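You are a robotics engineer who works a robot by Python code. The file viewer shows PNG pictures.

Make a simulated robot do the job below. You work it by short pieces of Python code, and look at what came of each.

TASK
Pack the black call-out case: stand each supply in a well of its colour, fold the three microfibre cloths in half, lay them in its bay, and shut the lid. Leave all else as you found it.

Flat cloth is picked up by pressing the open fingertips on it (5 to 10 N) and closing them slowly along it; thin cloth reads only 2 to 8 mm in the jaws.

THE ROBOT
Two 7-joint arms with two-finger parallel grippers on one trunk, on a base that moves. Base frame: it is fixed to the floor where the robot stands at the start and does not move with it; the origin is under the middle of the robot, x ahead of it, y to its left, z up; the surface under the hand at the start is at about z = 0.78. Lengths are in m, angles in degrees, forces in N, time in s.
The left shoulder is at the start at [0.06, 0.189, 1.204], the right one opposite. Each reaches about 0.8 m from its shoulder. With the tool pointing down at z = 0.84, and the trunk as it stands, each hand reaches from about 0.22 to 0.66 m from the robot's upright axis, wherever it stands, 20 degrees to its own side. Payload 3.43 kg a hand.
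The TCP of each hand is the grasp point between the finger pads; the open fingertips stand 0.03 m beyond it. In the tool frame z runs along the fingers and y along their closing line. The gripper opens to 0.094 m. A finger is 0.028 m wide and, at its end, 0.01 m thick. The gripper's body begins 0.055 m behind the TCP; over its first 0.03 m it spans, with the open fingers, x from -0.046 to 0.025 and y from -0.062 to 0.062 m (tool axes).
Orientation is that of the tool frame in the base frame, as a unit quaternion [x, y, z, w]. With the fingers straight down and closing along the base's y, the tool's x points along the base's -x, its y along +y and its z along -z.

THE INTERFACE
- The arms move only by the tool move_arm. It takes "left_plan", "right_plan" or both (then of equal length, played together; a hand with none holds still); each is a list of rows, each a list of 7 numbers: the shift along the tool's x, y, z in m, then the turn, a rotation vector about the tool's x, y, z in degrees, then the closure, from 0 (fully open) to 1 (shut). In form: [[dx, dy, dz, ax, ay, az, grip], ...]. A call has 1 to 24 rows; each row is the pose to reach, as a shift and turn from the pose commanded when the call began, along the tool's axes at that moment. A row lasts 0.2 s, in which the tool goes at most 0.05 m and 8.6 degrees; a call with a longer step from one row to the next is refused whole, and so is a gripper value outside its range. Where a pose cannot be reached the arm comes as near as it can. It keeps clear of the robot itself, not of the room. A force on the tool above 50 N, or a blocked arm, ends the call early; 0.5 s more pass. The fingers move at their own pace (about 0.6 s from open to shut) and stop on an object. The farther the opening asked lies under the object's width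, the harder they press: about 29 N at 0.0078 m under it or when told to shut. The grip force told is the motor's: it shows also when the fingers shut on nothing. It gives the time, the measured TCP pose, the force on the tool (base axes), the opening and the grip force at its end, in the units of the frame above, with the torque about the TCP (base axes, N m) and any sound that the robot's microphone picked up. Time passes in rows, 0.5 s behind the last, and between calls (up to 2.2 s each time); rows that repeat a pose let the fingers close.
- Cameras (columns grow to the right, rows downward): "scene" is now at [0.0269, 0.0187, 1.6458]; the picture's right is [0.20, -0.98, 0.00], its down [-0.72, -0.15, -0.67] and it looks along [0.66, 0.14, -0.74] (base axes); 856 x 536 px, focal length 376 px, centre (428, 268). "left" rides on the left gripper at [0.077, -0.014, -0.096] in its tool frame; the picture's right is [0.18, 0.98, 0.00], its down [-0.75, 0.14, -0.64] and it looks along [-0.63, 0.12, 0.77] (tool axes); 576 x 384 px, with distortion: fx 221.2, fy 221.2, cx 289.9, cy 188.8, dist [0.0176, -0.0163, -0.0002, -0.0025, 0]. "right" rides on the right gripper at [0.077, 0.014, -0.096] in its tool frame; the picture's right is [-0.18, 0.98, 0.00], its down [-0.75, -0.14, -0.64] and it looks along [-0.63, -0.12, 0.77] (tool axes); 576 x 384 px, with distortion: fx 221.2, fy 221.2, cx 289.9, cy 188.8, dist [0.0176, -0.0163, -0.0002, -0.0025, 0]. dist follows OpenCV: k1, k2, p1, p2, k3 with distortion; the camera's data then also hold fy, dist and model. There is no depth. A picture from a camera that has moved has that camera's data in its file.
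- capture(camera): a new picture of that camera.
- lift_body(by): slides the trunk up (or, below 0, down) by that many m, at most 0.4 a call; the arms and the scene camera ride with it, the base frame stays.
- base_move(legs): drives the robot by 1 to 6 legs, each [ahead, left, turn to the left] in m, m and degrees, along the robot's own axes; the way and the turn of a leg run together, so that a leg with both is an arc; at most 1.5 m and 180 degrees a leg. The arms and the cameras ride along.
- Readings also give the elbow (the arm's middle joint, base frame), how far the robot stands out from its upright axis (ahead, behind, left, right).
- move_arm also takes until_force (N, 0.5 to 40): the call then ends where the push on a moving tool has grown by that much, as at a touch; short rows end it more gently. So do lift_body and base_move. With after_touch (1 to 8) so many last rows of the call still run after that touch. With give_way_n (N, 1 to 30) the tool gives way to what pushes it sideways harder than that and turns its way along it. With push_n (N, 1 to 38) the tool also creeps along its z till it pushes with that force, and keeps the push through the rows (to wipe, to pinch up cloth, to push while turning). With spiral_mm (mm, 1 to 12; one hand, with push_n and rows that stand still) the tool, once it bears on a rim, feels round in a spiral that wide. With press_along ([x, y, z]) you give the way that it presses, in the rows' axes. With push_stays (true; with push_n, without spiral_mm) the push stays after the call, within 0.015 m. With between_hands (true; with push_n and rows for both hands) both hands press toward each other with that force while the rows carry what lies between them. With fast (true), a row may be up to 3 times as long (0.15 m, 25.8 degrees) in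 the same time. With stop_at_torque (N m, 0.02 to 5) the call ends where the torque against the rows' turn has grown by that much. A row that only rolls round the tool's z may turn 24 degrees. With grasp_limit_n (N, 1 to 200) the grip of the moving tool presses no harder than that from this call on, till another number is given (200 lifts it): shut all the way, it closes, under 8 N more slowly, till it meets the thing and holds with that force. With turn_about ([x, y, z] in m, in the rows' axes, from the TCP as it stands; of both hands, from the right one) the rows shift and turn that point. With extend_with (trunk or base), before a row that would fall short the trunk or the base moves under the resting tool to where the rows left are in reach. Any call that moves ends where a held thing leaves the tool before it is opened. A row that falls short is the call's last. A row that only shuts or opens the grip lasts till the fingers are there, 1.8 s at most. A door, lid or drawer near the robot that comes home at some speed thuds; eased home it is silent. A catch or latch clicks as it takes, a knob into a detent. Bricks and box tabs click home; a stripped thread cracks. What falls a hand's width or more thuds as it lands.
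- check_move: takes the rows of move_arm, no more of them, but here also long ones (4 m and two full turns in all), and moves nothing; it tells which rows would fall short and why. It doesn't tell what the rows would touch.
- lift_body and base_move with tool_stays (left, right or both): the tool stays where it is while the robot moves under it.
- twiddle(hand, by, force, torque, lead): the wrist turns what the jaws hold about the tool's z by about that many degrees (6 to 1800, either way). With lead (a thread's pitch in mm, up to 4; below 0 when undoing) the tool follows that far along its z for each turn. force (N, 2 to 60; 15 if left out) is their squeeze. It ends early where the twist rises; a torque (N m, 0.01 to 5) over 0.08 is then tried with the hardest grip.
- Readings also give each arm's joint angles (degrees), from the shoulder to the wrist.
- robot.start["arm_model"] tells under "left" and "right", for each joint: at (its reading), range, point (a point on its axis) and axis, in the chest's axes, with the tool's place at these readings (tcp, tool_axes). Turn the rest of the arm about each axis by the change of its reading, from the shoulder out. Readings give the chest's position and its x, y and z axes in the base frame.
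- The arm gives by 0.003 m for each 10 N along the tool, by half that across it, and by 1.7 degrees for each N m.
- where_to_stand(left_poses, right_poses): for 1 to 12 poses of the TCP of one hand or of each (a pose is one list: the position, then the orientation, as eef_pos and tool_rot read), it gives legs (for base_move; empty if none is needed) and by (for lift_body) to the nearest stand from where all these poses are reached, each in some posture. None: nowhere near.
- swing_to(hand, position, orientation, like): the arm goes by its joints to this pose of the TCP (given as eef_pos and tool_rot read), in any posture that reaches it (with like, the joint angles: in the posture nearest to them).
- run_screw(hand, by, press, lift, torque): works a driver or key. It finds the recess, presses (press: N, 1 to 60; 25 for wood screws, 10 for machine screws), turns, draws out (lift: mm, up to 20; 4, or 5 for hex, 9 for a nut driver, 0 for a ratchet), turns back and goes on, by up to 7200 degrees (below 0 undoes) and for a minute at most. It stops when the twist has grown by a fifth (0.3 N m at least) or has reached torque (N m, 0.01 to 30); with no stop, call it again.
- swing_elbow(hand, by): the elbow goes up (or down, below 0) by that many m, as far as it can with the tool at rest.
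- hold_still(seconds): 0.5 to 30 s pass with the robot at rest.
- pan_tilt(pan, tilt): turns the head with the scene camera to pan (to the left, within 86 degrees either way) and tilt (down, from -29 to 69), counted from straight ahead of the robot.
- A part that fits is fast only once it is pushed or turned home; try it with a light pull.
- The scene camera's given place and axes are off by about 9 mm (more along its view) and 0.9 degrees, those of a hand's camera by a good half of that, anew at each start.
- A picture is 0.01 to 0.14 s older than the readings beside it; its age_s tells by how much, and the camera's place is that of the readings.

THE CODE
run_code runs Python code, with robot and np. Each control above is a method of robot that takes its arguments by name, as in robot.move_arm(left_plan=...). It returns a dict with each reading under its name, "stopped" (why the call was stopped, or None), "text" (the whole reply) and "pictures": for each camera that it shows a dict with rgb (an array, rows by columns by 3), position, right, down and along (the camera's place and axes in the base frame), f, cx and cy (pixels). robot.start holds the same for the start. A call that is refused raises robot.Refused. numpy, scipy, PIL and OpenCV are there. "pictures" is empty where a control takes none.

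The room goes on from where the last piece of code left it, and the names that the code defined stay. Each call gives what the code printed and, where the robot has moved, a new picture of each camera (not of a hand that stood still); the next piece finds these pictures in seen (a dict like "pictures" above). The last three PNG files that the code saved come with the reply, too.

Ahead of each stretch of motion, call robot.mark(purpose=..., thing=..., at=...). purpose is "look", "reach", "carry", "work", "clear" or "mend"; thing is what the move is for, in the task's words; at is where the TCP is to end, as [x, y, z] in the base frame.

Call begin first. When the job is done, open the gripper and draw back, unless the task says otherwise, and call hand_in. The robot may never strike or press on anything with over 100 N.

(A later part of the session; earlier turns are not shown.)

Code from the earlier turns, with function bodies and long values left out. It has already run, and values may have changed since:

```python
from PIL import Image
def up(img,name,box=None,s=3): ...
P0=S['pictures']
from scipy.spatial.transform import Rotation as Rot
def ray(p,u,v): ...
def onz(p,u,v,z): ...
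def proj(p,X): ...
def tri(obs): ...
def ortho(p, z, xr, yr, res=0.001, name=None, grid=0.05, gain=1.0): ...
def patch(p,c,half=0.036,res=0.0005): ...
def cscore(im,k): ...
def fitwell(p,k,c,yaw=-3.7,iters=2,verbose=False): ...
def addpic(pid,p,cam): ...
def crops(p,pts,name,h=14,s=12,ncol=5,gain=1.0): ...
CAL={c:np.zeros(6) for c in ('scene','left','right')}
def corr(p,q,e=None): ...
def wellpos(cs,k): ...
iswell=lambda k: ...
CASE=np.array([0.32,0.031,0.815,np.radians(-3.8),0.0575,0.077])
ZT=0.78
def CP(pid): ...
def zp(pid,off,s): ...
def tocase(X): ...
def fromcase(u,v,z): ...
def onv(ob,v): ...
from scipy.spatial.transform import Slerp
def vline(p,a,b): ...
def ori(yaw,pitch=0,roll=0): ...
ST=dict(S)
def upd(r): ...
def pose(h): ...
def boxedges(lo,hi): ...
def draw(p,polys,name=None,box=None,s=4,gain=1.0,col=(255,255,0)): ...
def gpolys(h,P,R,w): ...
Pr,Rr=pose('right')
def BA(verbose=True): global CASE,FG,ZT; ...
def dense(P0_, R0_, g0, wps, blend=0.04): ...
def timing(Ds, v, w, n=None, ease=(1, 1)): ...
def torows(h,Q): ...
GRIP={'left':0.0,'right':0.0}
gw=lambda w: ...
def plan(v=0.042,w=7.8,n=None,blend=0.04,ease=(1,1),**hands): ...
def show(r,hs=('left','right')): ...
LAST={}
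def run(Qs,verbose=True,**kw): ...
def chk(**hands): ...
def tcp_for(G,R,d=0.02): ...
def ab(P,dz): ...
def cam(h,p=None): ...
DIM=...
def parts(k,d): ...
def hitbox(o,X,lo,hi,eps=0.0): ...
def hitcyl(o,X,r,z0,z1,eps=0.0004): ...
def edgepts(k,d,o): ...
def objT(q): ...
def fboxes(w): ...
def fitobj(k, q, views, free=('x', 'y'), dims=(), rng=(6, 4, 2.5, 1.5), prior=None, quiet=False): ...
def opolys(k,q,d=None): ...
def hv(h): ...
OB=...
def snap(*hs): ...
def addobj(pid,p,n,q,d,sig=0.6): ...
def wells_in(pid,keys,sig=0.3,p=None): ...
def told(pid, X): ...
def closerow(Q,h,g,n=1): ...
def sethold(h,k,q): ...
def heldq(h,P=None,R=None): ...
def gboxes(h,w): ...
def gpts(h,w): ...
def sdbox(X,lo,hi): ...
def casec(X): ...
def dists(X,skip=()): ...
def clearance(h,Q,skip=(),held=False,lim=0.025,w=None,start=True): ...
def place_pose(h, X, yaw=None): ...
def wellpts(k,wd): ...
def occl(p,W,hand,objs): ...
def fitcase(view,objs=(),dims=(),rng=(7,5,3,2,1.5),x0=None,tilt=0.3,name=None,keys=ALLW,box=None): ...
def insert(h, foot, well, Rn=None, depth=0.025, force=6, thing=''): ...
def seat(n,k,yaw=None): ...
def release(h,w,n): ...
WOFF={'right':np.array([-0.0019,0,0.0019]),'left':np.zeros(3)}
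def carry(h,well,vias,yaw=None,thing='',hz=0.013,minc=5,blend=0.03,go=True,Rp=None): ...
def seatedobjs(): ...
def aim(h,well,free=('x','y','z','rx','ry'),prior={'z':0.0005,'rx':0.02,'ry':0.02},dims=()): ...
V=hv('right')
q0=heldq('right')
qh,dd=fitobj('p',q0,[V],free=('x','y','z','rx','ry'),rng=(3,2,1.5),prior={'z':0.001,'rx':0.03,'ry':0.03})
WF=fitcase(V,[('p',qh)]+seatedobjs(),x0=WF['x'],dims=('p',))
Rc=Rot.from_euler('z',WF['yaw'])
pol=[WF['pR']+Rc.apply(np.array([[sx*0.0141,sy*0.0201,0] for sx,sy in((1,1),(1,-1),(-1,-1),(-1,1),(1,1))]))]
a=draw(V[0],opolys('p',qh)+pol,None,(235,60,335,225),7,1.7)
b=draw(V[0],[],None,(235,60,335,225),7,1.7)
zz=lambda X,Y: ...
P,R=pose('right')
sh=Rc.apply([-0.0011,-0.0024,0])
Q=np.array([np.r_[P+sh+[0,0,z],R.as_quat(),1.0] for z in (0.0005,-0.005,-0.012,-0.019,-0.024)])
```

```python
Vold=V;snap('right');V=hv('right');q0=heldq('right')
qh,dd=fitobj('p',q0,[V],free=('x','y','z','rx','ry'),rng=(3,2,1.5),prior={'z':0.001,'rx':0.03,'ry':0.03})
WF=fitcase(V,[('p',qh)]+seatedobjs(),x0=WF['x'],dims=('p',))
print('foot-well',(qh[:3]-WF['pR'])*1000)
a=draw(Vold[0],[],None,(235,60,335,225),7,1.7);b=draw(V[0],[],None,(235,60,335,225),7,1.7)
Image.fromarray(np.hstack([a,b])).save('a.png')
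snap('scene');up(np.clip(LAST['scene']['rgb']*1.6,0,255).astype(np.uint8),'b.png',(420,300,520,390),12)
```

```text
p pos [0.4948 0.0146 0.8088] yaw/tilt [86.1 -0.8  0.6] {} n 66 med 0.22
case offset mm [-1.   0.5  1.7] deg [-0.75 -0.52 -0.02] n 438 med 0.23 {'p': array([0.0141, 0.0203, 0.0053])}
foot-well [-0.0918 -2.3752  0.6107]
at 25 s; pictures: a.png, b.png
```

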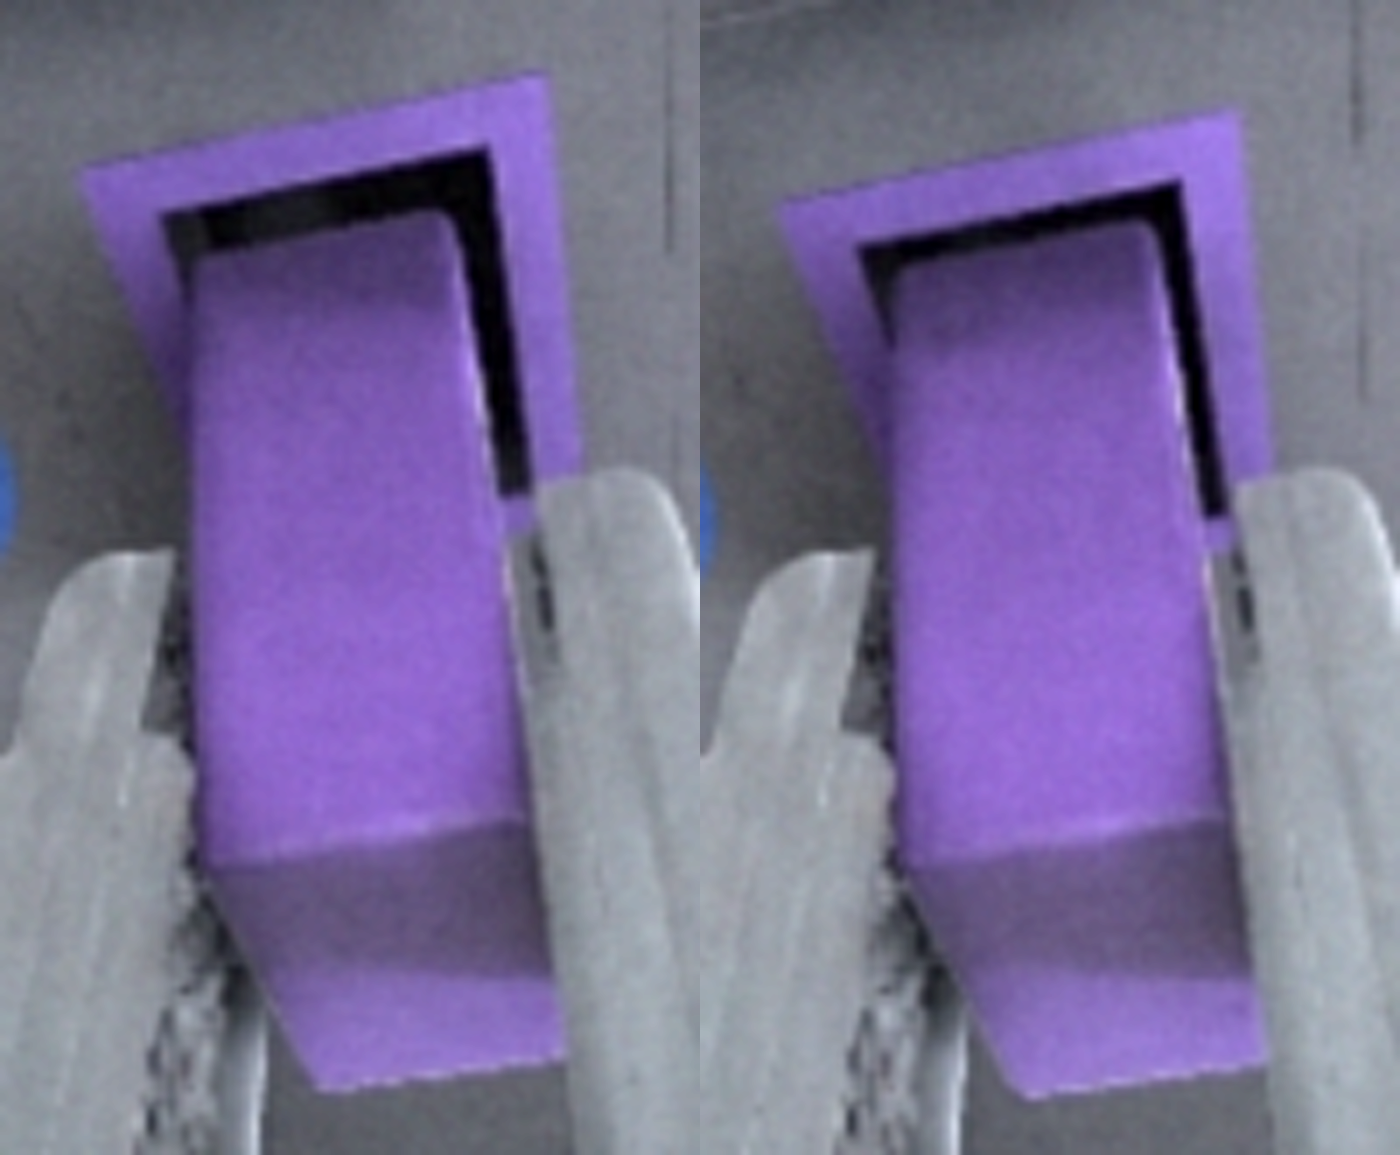

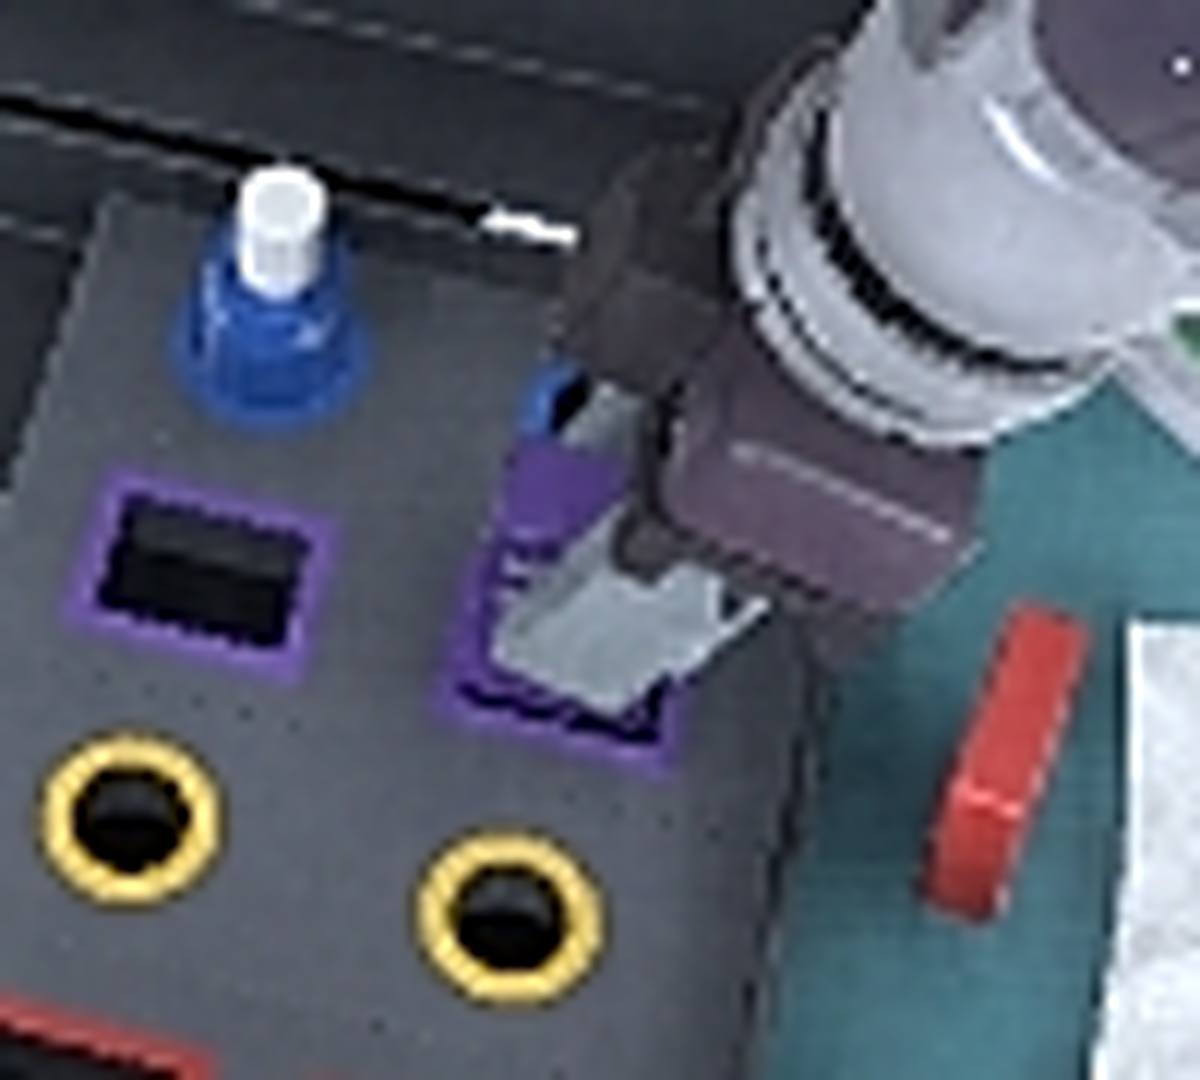

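```python
P,R=pose('right');sh=Rc.apply([0,-0.0017,0])
Q=np.array([np.r_[P+sh+[0,0,z],R.as_quat(),1.0] for z in (0.0012,-0.004,-0.011,-0.018,-0.024)])
robot.mark(purpose='mend',thing='purple supply (wipes pack)',at=list(map(float,P+sh+[0,0,-0.02])))
r=run({'right':Q},until_force=4);print('down',(P[2]-pose('right')[0][2])*1000)
Vold=V;snap('right');V=hv('right')
a=draw(Vold[0],[],None,(235,60,335,225),7,1.7);b=draw(V[0],[],None,(235,60,335,225),7,1.7)
Image.fromarray(np.hstack([a,b])).save('a.png')
```

```text
t 27.3 stopped: stopped in row 5 (right hand): the force on the tool changed by as much as was asked; the commanded pose now lies on the row's line, as far along as the tool got
right [0.493, 0.0044, 0.8493] [-0.673, 0.719, 0.118, 0.127] F [0.2, 0.5, 0.0] w 0.0274 gf 7.8 q [-16.1, 51.5, 40.3, 59.0, 41.9, 28.6, -107.3]
  > right joints allow a turn about the tool's z of: [290.0, -70.0]
  > stopped in row 5 (right hand): the force on the tool changed by as much as was asked; the commanded pose now lies on the row's line, as far along as the tool got
  err mm [-0.3 -0.3  5.1] deg [ 0.09 -0.07 -0.1 ] chest z 1.2029
down 18.899999999999917
at 27 s; pictures: scene, right, a.png
```

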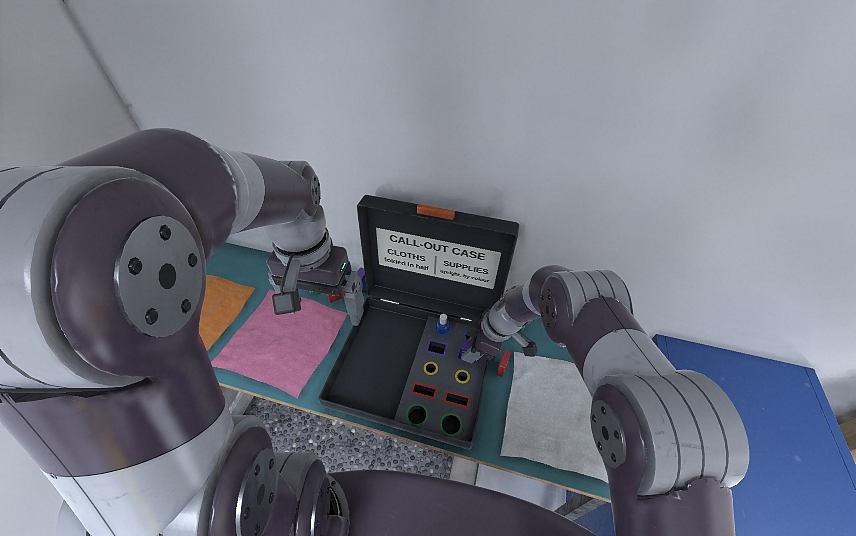

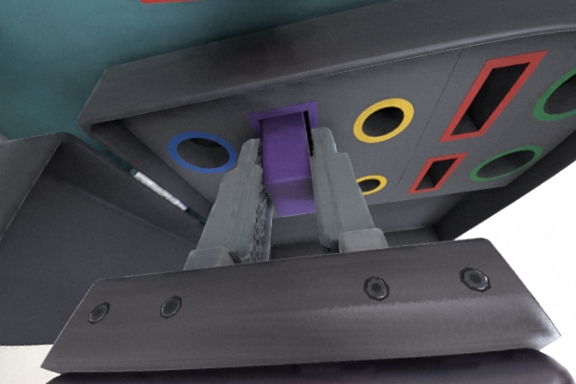

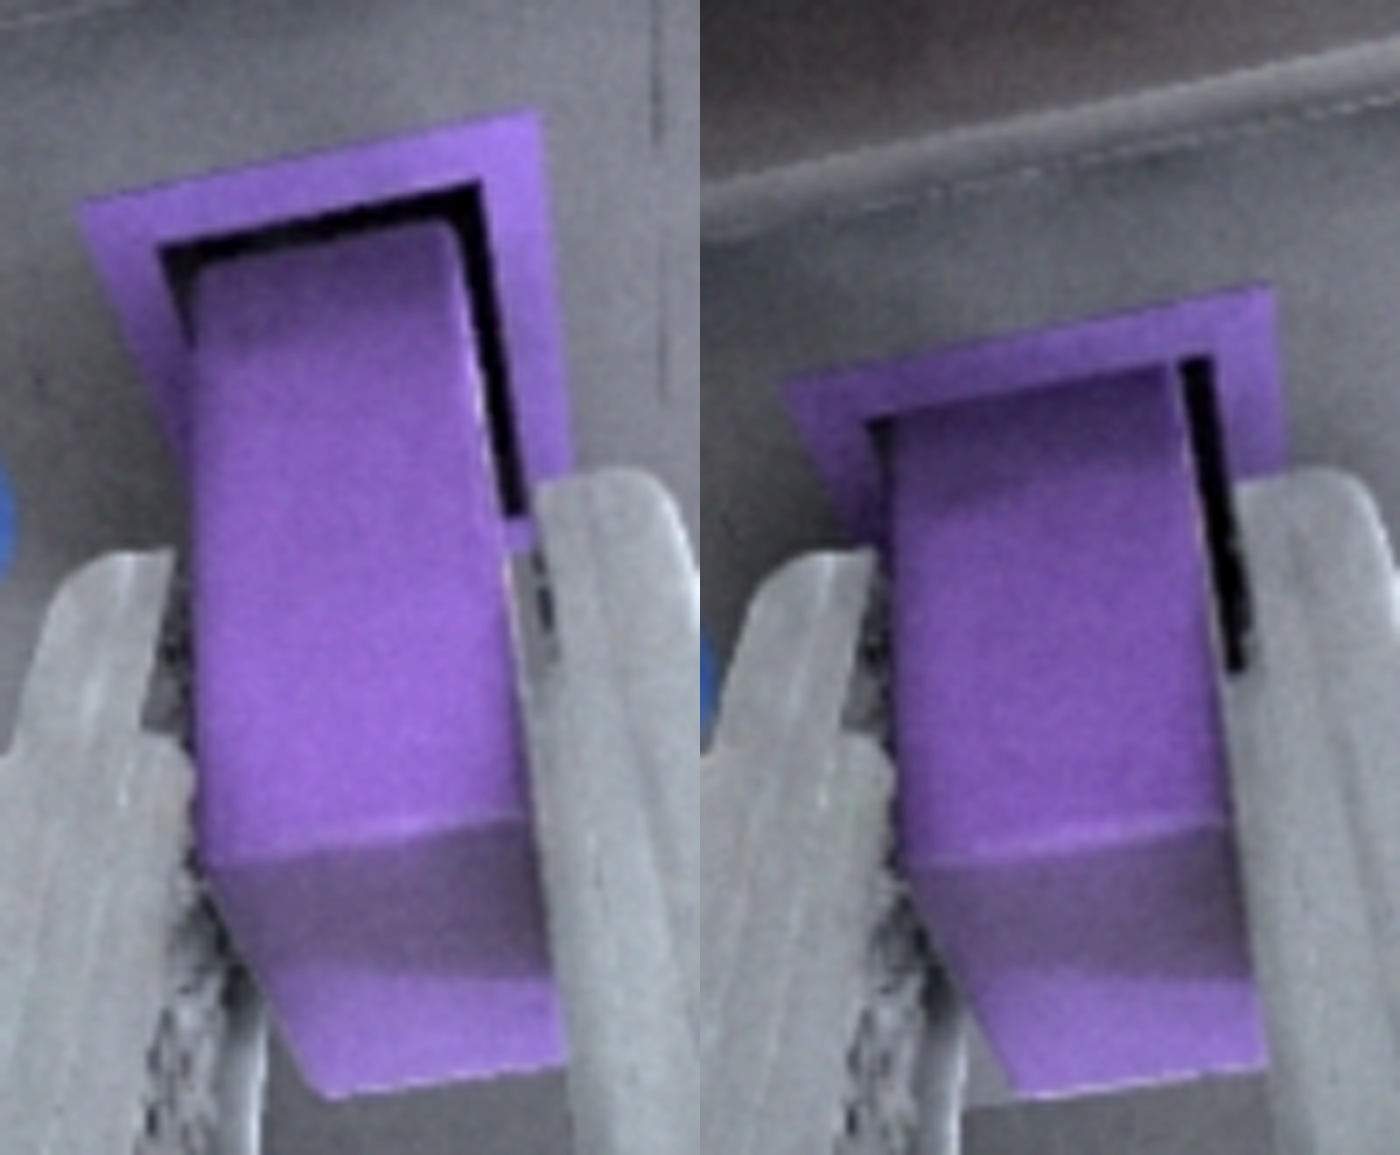

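```python
DIM['p']=dict(a=0.019,b=0.012,H=0.063)
seat('pR*','pR')
release('right',0.040,'purple supply (wipes pack)')
def reach(h,n,Rg,G,vias,wopen,thing,back=(0.012,0.048),minc=4,blend=0.03,go=True):
    Pg=tcp_for(G,Rg);hor=Rg.apply([0,0,1])*[1,1,0];hor=hor/max(np.linalg.norm(hor),0.15);pre=Pg-hor*back[0]+[0,0,back[1]]
    P,R=pose(h);sl=Slerp([0,1],Rot.concatenate([R,Rg]));g0=GRIP[h];g1=gw(wopen)
    wps=[(np.array(p),sl(f),g0+(g1-g0)*f) for p,f in vias]+[(pre-hor*0.008+[0,0,0.025],Rg,g1),(pre,Rg,g1)]
    Q=plan(**{h:wps},blend=blend);c=clearance(h,Q[h]);print('rows',len(Q[h]),chk(**{h:[(q[:3],Rot.from_quat(q[3:7])) for q in Q[h][::2]]+[(Pg,Rg)]}))
    print('descent:',end=' ');clearance(h,[np.r_[pre,Rg.as_quat(),g1],np.r_[Pg,Rg.as_quat(),g1]],start=False)
    if go and min([v[0] for v in c.values()]+[99])>=minc:
        robot.mark(purpose='reach',thing=thing,at=list(map(float,Pg)));run(Q);return True
def lookobj(h,n,zt=0.7828,dims=(),free=None,rng=(7,5,3,2,1.5),q0=None):
    snap(h);k=n[0];q0=np.array(OB[n] if q0 is None else q0,float);q0[2]=zt
    free=free or (('x','y','yaw') if k in 'pr' else ('x','y'))
    q,d=fitobj(k,q0,[hv(h)],free=free,rng=rng)
    q2,d2=fitobj(k,q,[hv(h)],free=free,dims=tuple(DIM[k]),rng=(2,1.5))
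    uv=proj(cam(h),ab(q[:3],0.025))[0];draw(cam(h),opolys(k,q),'a.png',(uv[0]-110,uv[1]-90,uv[0]+110,uv[1]+110),4,1.2);return q
P,R=pose('right');Ry=ori(-4,20)
ok=reach('right','yR',Ry,told('right1',ab(OB['yR'][:3],0.040)),[(P+[0,-0.015,0.062],0.02)],0.042,'yellow supply (screw tube)')
if ok: q=lookobj('right','yR')
```

```text
open 0.0403 [0.1, 0.3, 0.2]
clear mm (row): {'foam': (10, 0.0), 'pR*': (6, 0.0)}
rows 15 every row is in reach
descent: clear mm (row): {'yR': (9, 0.75)}
t 31.7 stopped: None
right [0.545, -0.2809, 0.8878] [0.033, 0.984, -0.005, 0.176] F [-0.5, -0.1, 0.3] w 0.0403 gf 0.1 q [12.0, 50.4, 22.8, 83.9, 47.5, 3.9, -54.9]
  > right joints allow a turn about the tool's z of: [280.0, -150.0]
  err mm [-1.  -0.6 -1.3] deg [ 0.08 -0.28  0.18] chest z 1.2028
y pos [ 0.5636 -0.2823  0.7828] yaw/tilt [0. 0. 0.] {} n 119 med 0.24
y pos [ 0.5638 -0.2824  0.7828] yaw/tilt [0. 0. 0.] {'r': 0.0111, 'h': 0.045, 'rc': 0.0111, 'H': 0.0552} n 124 med 0.22
at 32 s; pictures: scene, right, a.png
```

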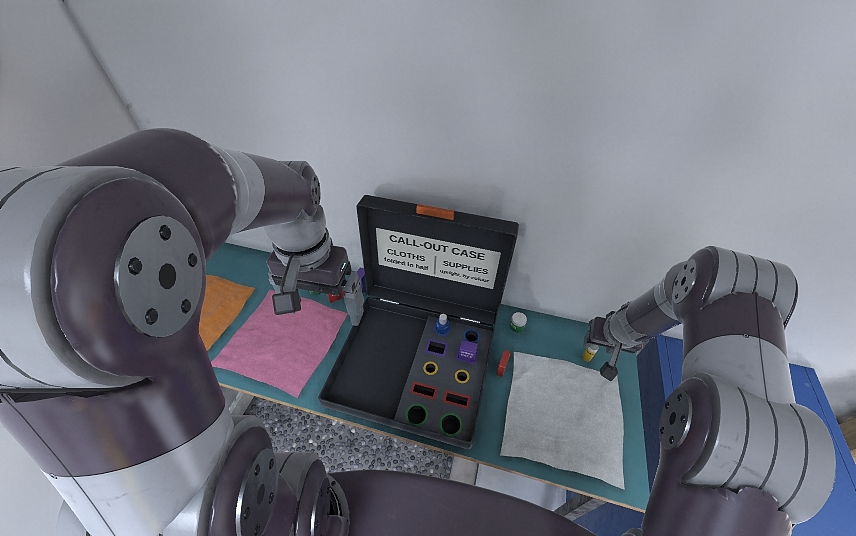

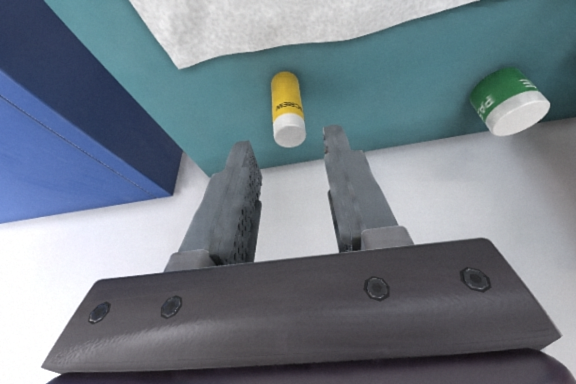

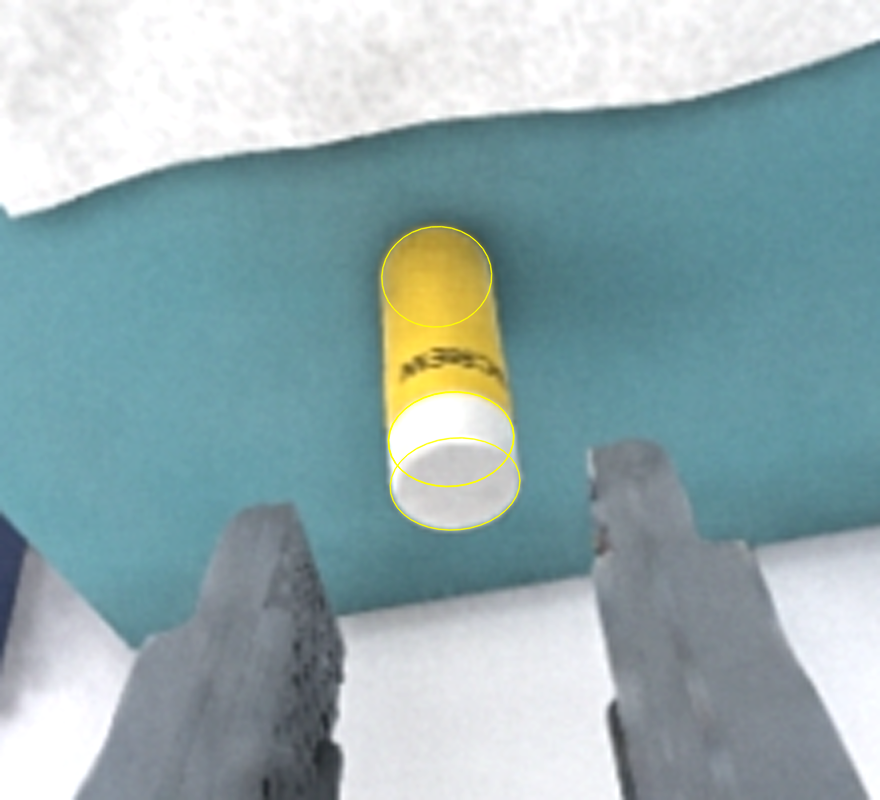

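```python
DIM['y']=dict(r=0.011,h=0.045,rc=0.011,H=0.055)
def grasp(h,n,q,Rg,hG,wpre,lim,thing,yaw=None):
    k=n[0];Pg=tcp_for(ab(q[:3],hG),Rg);robot.mark(purpose='reach',thing=thing,at=list(map(float,Pg)))
    Q=plan(**{h:[(Pg,Rg,gw(wpre))]},v=0.028);r=run(closerow(Q,h,1.0),grasp_limit_n=lim);snap(h)
    q=np.array(q)
    if yaw is not None: q[3]=yaw
    q2,d=fitobj(k,q,[hv(h)],free=('x','y','z'),rng=(5,3,2,1.5),prior={'z':0.0004})
    P,R=pose(h);print('in tool',R.inv().apply(ab(q2[:3],hG)-P))
    uv=proj(cam(h),ab(q2[:3],0.025))[0];draw(cam(h),opolys(k,q2),'b.png',(uv[0]-80,uv[1]-70,uv[0]+80,uv[1]+100),5,1.2)
    sethold(h,k,q2);OB.pop(n);return r
r=grasp('right','yR',q,Ry,0.039,0.036,16,'yellow supply (screw tube)')
if not r['stopped'] and 0.018<ST['right_grip_width']<0.027:
    f0=heldq('right')[:3];W=wellpos(CASE,'yR');WOFF['right']=np.array([-0.0015,0,0.0018])
    ok=carry('right','yR',[(f0+[-0.012,0.005,0.06],0.05),(W+[0,-0.075,0.05],0.9),(W+[0,-0.005,0.04],1)],thing='yellow supply (screw tube)',hz=0.011)
    if ok: qh,q0,WF=aim('right','yR')
```

```text
t 33.5 stopped: None
right [0.557, -0.2815, 0.8417] [0.038, 0.984, -0.005, 0.172] F [-1.1, 0.1, 1.0] w 0.0214 gf 10.1 q [11.6, 60.8, 19.6, 77.3, 46.2, 3.6, -52.9]
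  > right joints allow a turn about the tool's z of: [280.0, -150.0]
  err mm [0.2 0.4 1.1] deg [ 0.2   0.16 -0.39] chest z 1.2028
y pos [ 0.5628 -0.282   0.7834] yaw/tilt [0. 0. 0.] {} n 67 med 0.25
in tool [ 0.0011 -0.0001  0.0201]
clear mm (row): {'held-rim': (25, 9.75)}
rows 12 every row is in reach
clear mm (row): {'rim': (16, 1.0), 'foam': (9, 1.0)}
t 36.9 stopped: None
right [0.4306, 0.0205, 0.876] [0.036, 0.984, -0.005, 0.174] F [-0.5, -0.2, 0.1] w 0.0211 gf 13.6 q [-35.4, 42.3, 33.8, 90.2, 80.2, -12.6, -42.1]
  > right joints allow a turn about the tool's z of: [280.0, -150.0]
  err mm [-0.6 -0.3 -1.7] deg [-0.05 -0.22  0.23] chest z 1.2015
y pos [0.4361 0.0197 0.8178] yaw/tilt [ 0.2 -0.6  0.5] {} n 71 med 0.2
  carried [0.4366 0.02   0.8177] [ 0.2 -0.  -0.2]
case offset mm [-1.  -0.7  1.7] deg [-0.03  0.11 -0.  ] n 235 med 0.04 {}
well [0.4376 0.0197 0.8082] yaw -3.8904328812413698 foot-well mm [-1.5  0.   9.6] [-0.9  0.3  9.5]
at 37 s; pictures: scene, right, b.png, a.png
```

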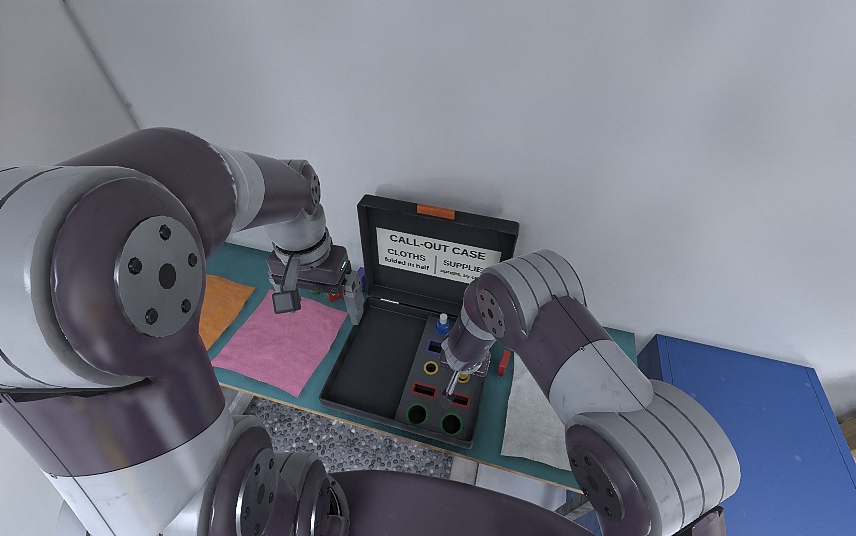

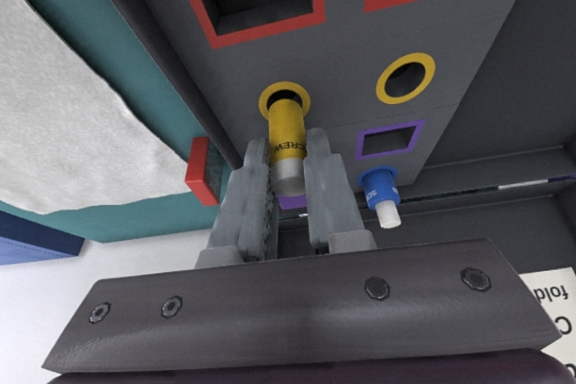

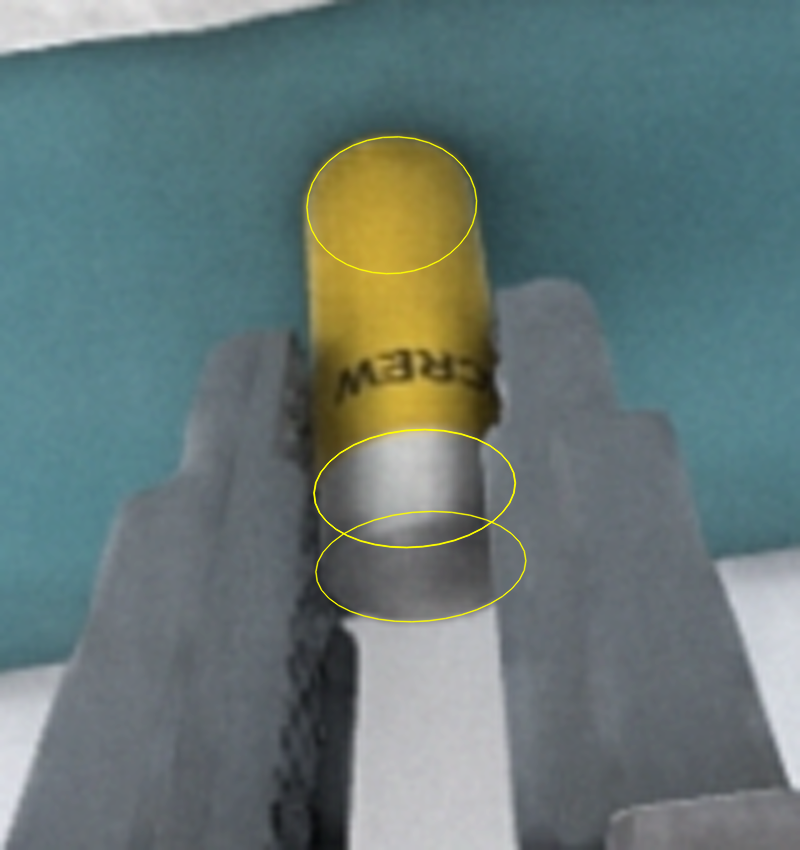

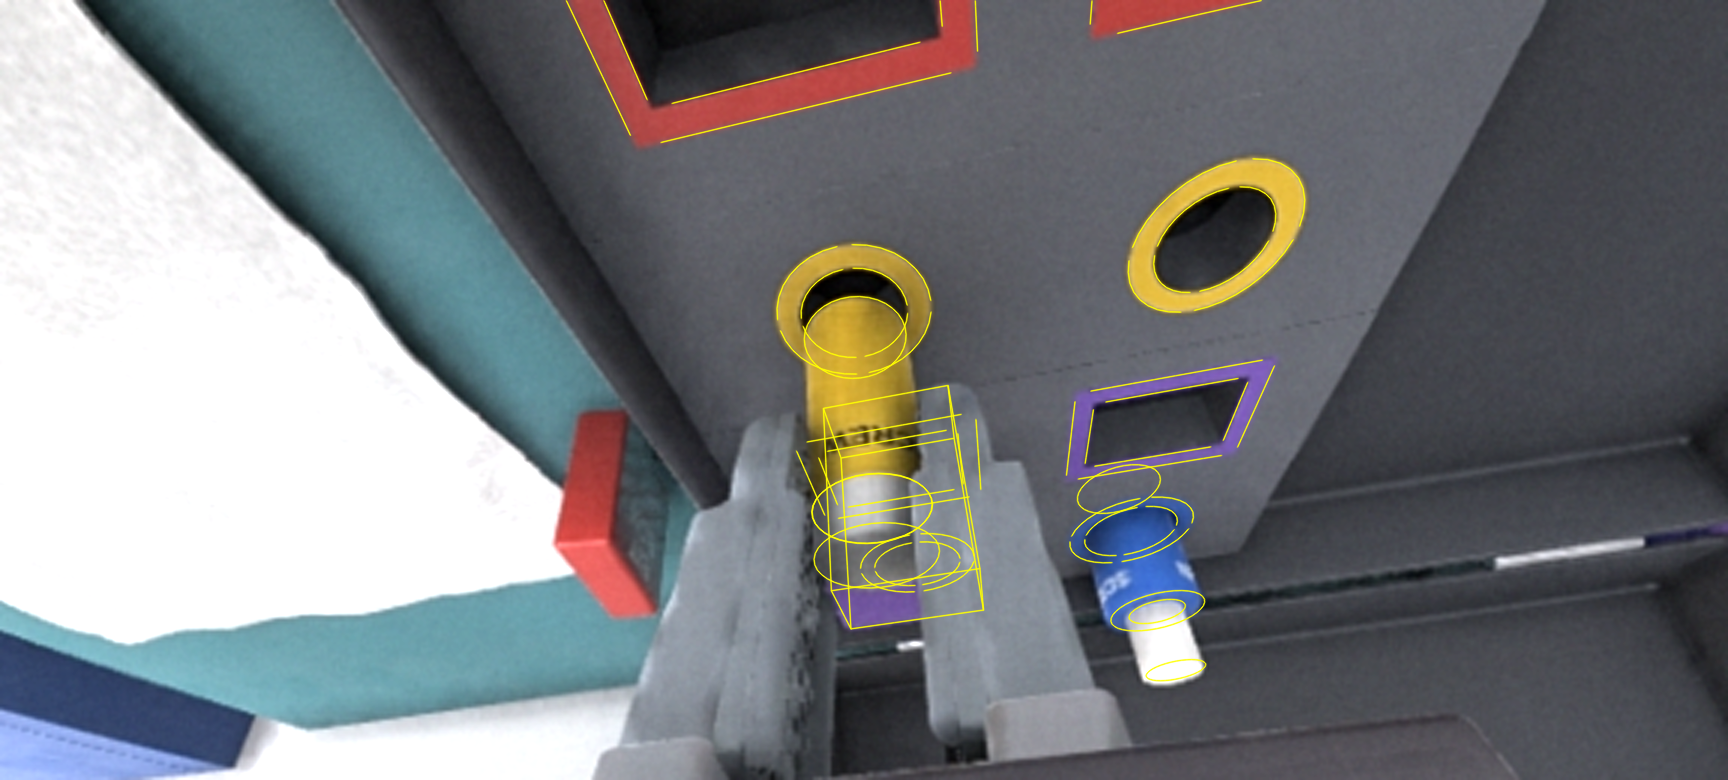

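```python
Vr=hv('right')
qr,dr=fitobj('r',np.r_[0.494,-0.074,0.7830,OB['rR'][3],0,0],[Vr],free=('x','y','yaw'),dims=('a','b','H'),rng=(5,3,2,1.5))
draw(Vr[0],opolys('r',qr,dr),'a.png',(160,120,250,220),8,1.2)
def biased(h,foot,dz=-0.0016):
    c=cam(h)['position'];d=foot-c;return foot+d*dz/d[2]
d=insert('right',biased('right',(qh[:3]+q0[:3])/2,-0.001),WF['yR'],force=5,depth=0.024,thing='yellow supply (screw tube)')
```

```text
r pos [ 0.4906 -0.0729  0.783 ] yaw/tilt [-14.5   0.    0. ] {'a': 0.023, 'b': 0.0072, 'H': 0.0474} n 62 med 0.24
t 38.9 stopped: stopped in row 5 (right hand): the force on the tool changed by as much as was asked; the commanded pose now lies on the row's line, as far along as the tool got
right [0.4307, 0.0207, 0.8491] [0.036, 0.984, -0.005, 0.174] F [-0.2, 0.2, -0.2] w 0.0211 gf 14.1 q [-35.4, 44.9, 38.3, 84.0, 76.1, -12.8, -37.9]
  > right joints allow a turn about the tool's z of: [280.0, -150.0]
  > stopped in row 5 (right hand): the force on the tool changed by as much as was asked; the commanded pose now lies on the row's line, as far along as the tool got
  err mm [-0.3  0.2  5.6] deg [0. 0. 0.] chest z 1.2015
depth in well mm 18.4
at 39 s; pictures: scene, right, a.png
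```

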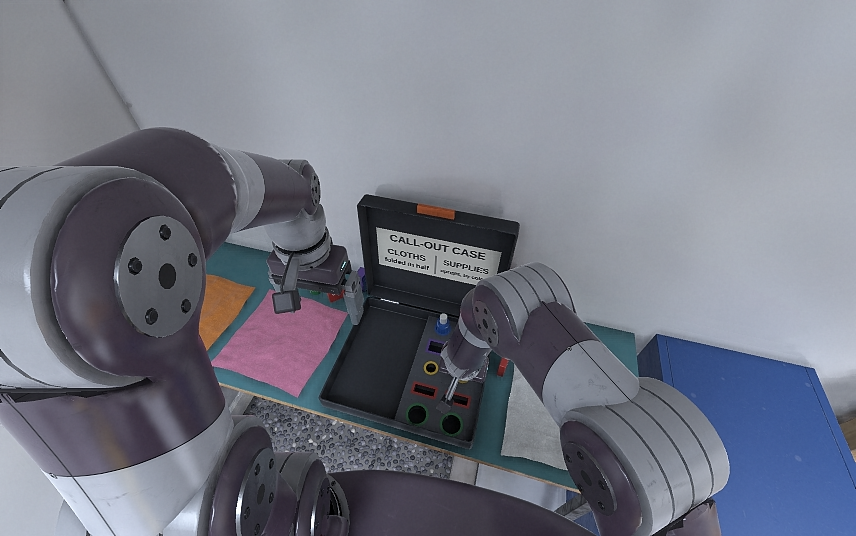

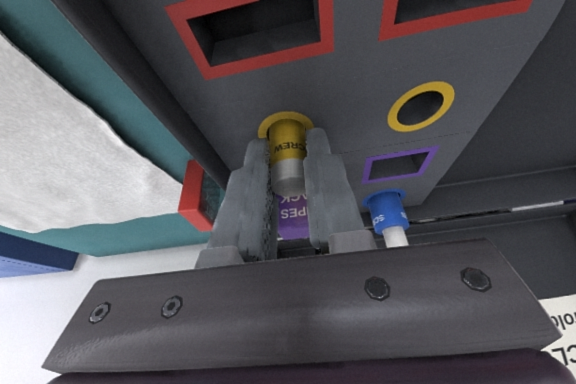

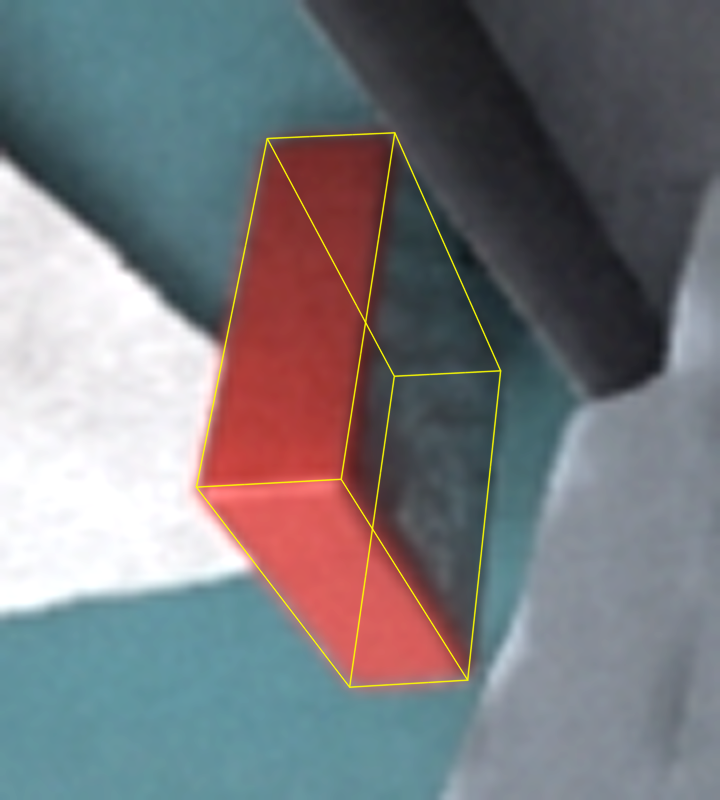

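```python
p_=corr(P0['right'],CAL['right']);o,dv=ray(p_,100+385/4,110+265/4);o=Rr.inv().apply(o-Pr);dv=Rr.inv().apply(dv);print('lip start',o+dv*(0.013-o[0])/dv[0])
DIM['r']=dict(a=0.0232,b=0.0073,H=0.048);OB['rR']=np.r_[qr[:2]+[0.001,0.0005],ZT,qr[3:]]
seat('yR*','yR')
release('right',0.036,'yellow supply (screw tube)')
P,R=pose('right');Rr_=ori(-14,10)
ok=reach('right','rR',Rr_,ab(qr[:3],0.043),[(P+[-0.008,0,0.055],0.05)],0.032,'red supply (bit box)',back=(0.006,0.04))
if ok: q=lookobj('right','rR',q0=qr)
```

```text
lip start [ 0.013  -0.0437  0.0017]
open 0.036 [-0.5, 0.0, 0.1]
clear mm (row): {'rim': (15, 0.0), 'foam': (10, 0.0), 'yR*': (6, 1.25)}
rows 6 every row is in reach
descent: clear mm (row): {'rim': (7, 1.0), 'foam': (11, 1.0), 'rR': (8, 1.0)}
t 41.2 stopped: None
right [0.4808, -0.0713, 0.8863] [0.123, 0.989, -0.011, 0.087] F [-0.3, -0.4, 0.2] w 0.0331 gf 0.1 q [-18.1, 64.0, -10.3, 109.0, 148.0, -10.1, -116.6]
  > right joints allow a turn about the tool's z of: [290.0, -50.0]
  err mm [-0.6 -0.6  0.6] deg [-0.03 -0.05 -0.18] chest z 1.2017
r pos [ 0.4894 -0.0732  0.7828] yaw/tilt [-12.8   0.    0. ] {} n 78 med 0.37
r pos [ 0.4882 -0.0732  0.7828] yaw/tilt [-12.8   0.    0. ] {'a': 0.0221, 'b': 0.0078, 'H': 0.0485} n 92 med 0.21
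at 41 s; pictures: scene, right, a.png
```

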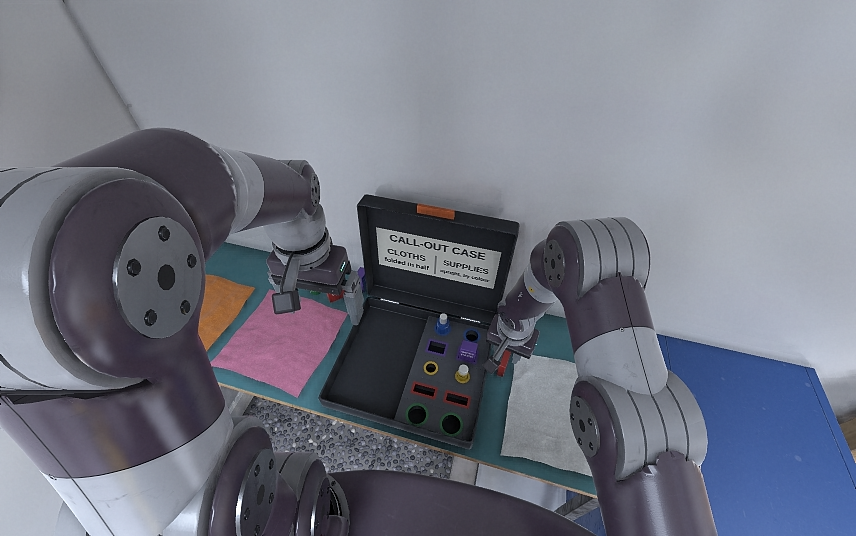

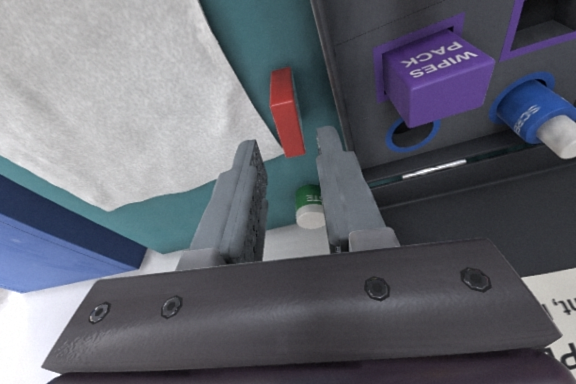

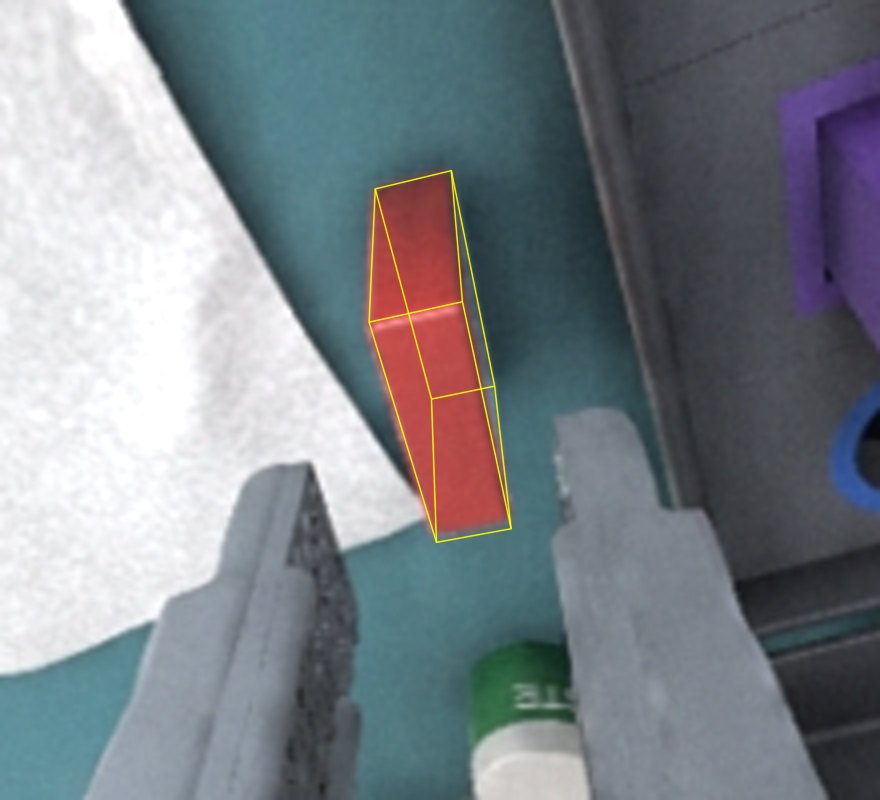

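```python
DIM['r']=dict(a=0.0232,b=0.0077,H=0.048)
q[1]-=0.0003;Rr_=ori(-13,10)
r=grasp('right','rR',q,Rr_,0.039,0.028,14,'red supply (bit box)',yaw=np.radians(-13))
f0=heldq('right')[:3];W=wellpos(CASE,'rR')
for sg in(1,-1):
    carry('right','rR',[(f0+[-0.008,0,0.06],0.05),(W+[0,-0.035,0.05],0.7),(W+[0,0,0.04],0.97)],yaw=CASE[3]+sg*np.pi/2,hz=0.011,go=False)
```

```text
t 43.1 stopped: None
right [0.4862, -0.0718, 0.8414] [0.111, 0.99, -0.012, 0.085] F [-0.3, -0.2, 0.5] w 0.0154 gf 13.7 q [-17.8, 70.9, -8.5, 102.7, 140.6, -8.3, -110.7]
  > right joints allow a turn about the tool's z of: [300.0, -60.0]
  err mm [ 0.2  0.9 -0.1] deg [-0.24  0.21  0.18] chest z 1.2016
r pos [ 0.4899 -0.0724  0.7828] yaw/tilt [-13.   0.   0.] {} n 48 med 0.26
in tool [-0.0003  0.0004  0.0199]
clear mm (row): {'rim': (9, 0.0), 'foam': (17, 0.0), 'held-rim': (22, 5.0), 'held-yR*': (23, 8.5)}
rows 16 right hand would fall short: row 4 (row 4: joint 5 at its end (1 is at the shoulder); short by 0.006 m and 4.0 degrees; another posture of the arm reaches the last pose; with extend_with the robot looks for a place from which the rows are in reach)
clear mm (row): {'foam': (10, 1.0), 'yR*': (17, 1.0)}
clear mm (row): {'rim': (9, 0.0), 'foam': (17, 0.0), 'held-rim': (21, 3.75)}
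rows 13 every row is in reach
clear mm (row): {'foam': (10, 1.0), 'yR*': (17, 1.0)}
at 43 s; pictures: scene, right, b.png
```

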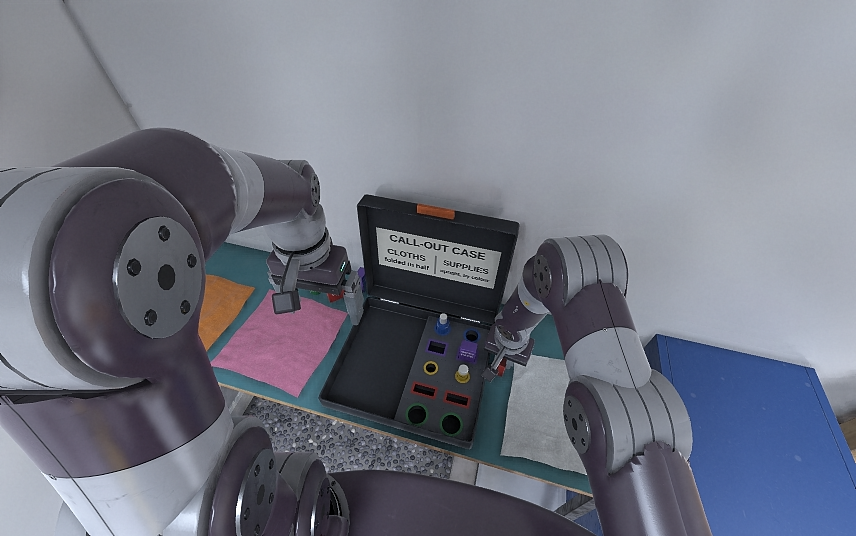

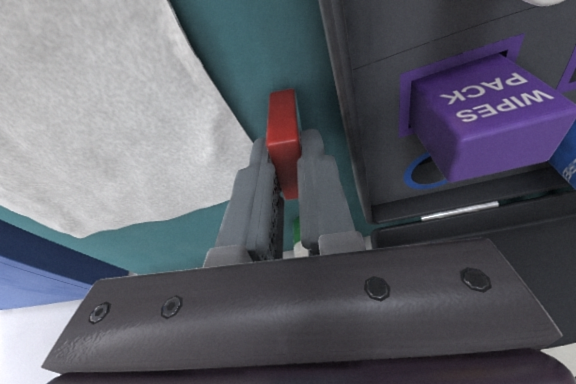

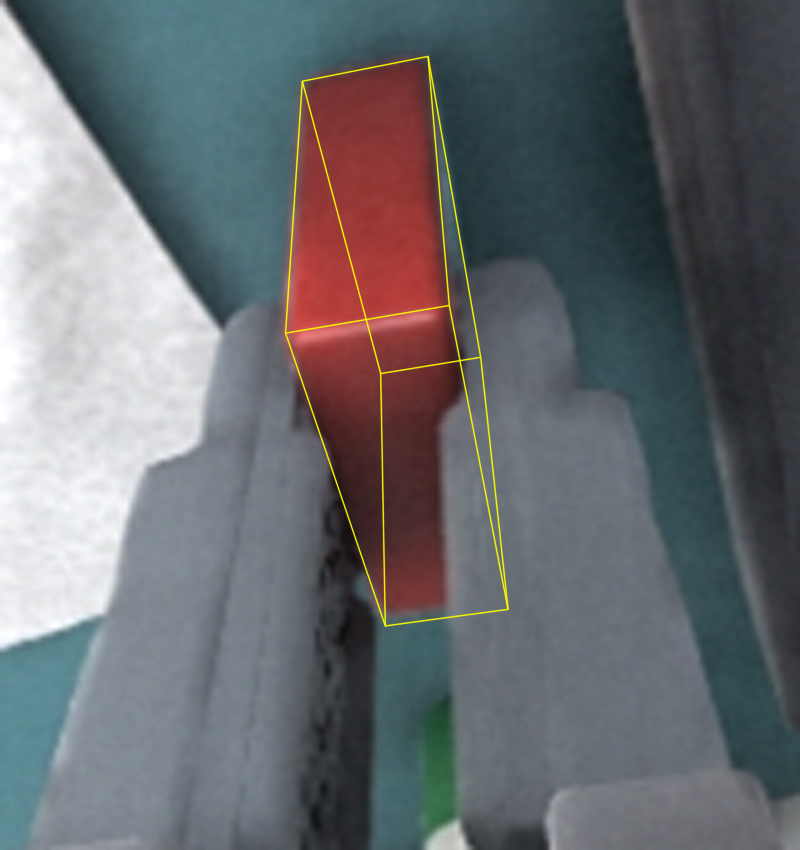

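```python
ok=carry('right','rR',[(f0+[-0.008,0,0.06],0.05),(W+[0,-0.035,0.05],0.7),(W+[0,0,0.04],0.97)],yaw=CASE[3]-np.pi/2,hz=0.010,thing='red supply (bit box)')
if ok:
    qh,q0,WF=aim('right','rR',free=('x','y','z'),prior={'z':0.0003},dims=('r',))
    up(np.clip(LAST['right']['rgb']*1.5,0,255).astype(np.uint8),'b.png',(235,50,335,200),7)
```

```text
clear mm (row): {'rim': (9, 0.0), 'foam': (17, 0.0), 'held-rim': (21, 3.75)}
rows 13 every row is in reach
clear mm (row): {'foam': (10, 1.0), 'yR*': (17, 1.0)}
t 46.2 stopped: None
right [0.3788, 0.028, 0.8762] [0.728, 0.68, -0.061, 0.06] F [-0.2, -0.1, 0.1] w 0.0154 gf 14.0 q [-38.1, 62.7, -4.2, 104.7, 161.8, -24.3, -30.8]
  > right joints allow a turn about the tool's z of: [200.0, -140.0]
  err mm [-0.8 -0.  -0.8] deg [-0.   -0.53 -0.18] chest z 1.2017
r pos [0.3786 0.0258 0.8176] yaw/tilt [-94.1  -0.   -0.5] {} n 46 med 0.28
  carried [0.3793 0.0242 0.8176] [-94.1  -0.   -0.5]
case offset mm [-4.1 -0.2  1.1] deg [ 0.42 -0.06  0.09] n 236 med 0.03 {'r': array([0.0091, 0.0242, 0.0053])}
well [0.3771 0.0241 0.8076] yaw -3.801240876127819 foot-well mm [ 1.5  1.7 10. ] [ 2.3  0.2 10. ]
at 46 s; pictures: scene, right, a.png, b.png
```

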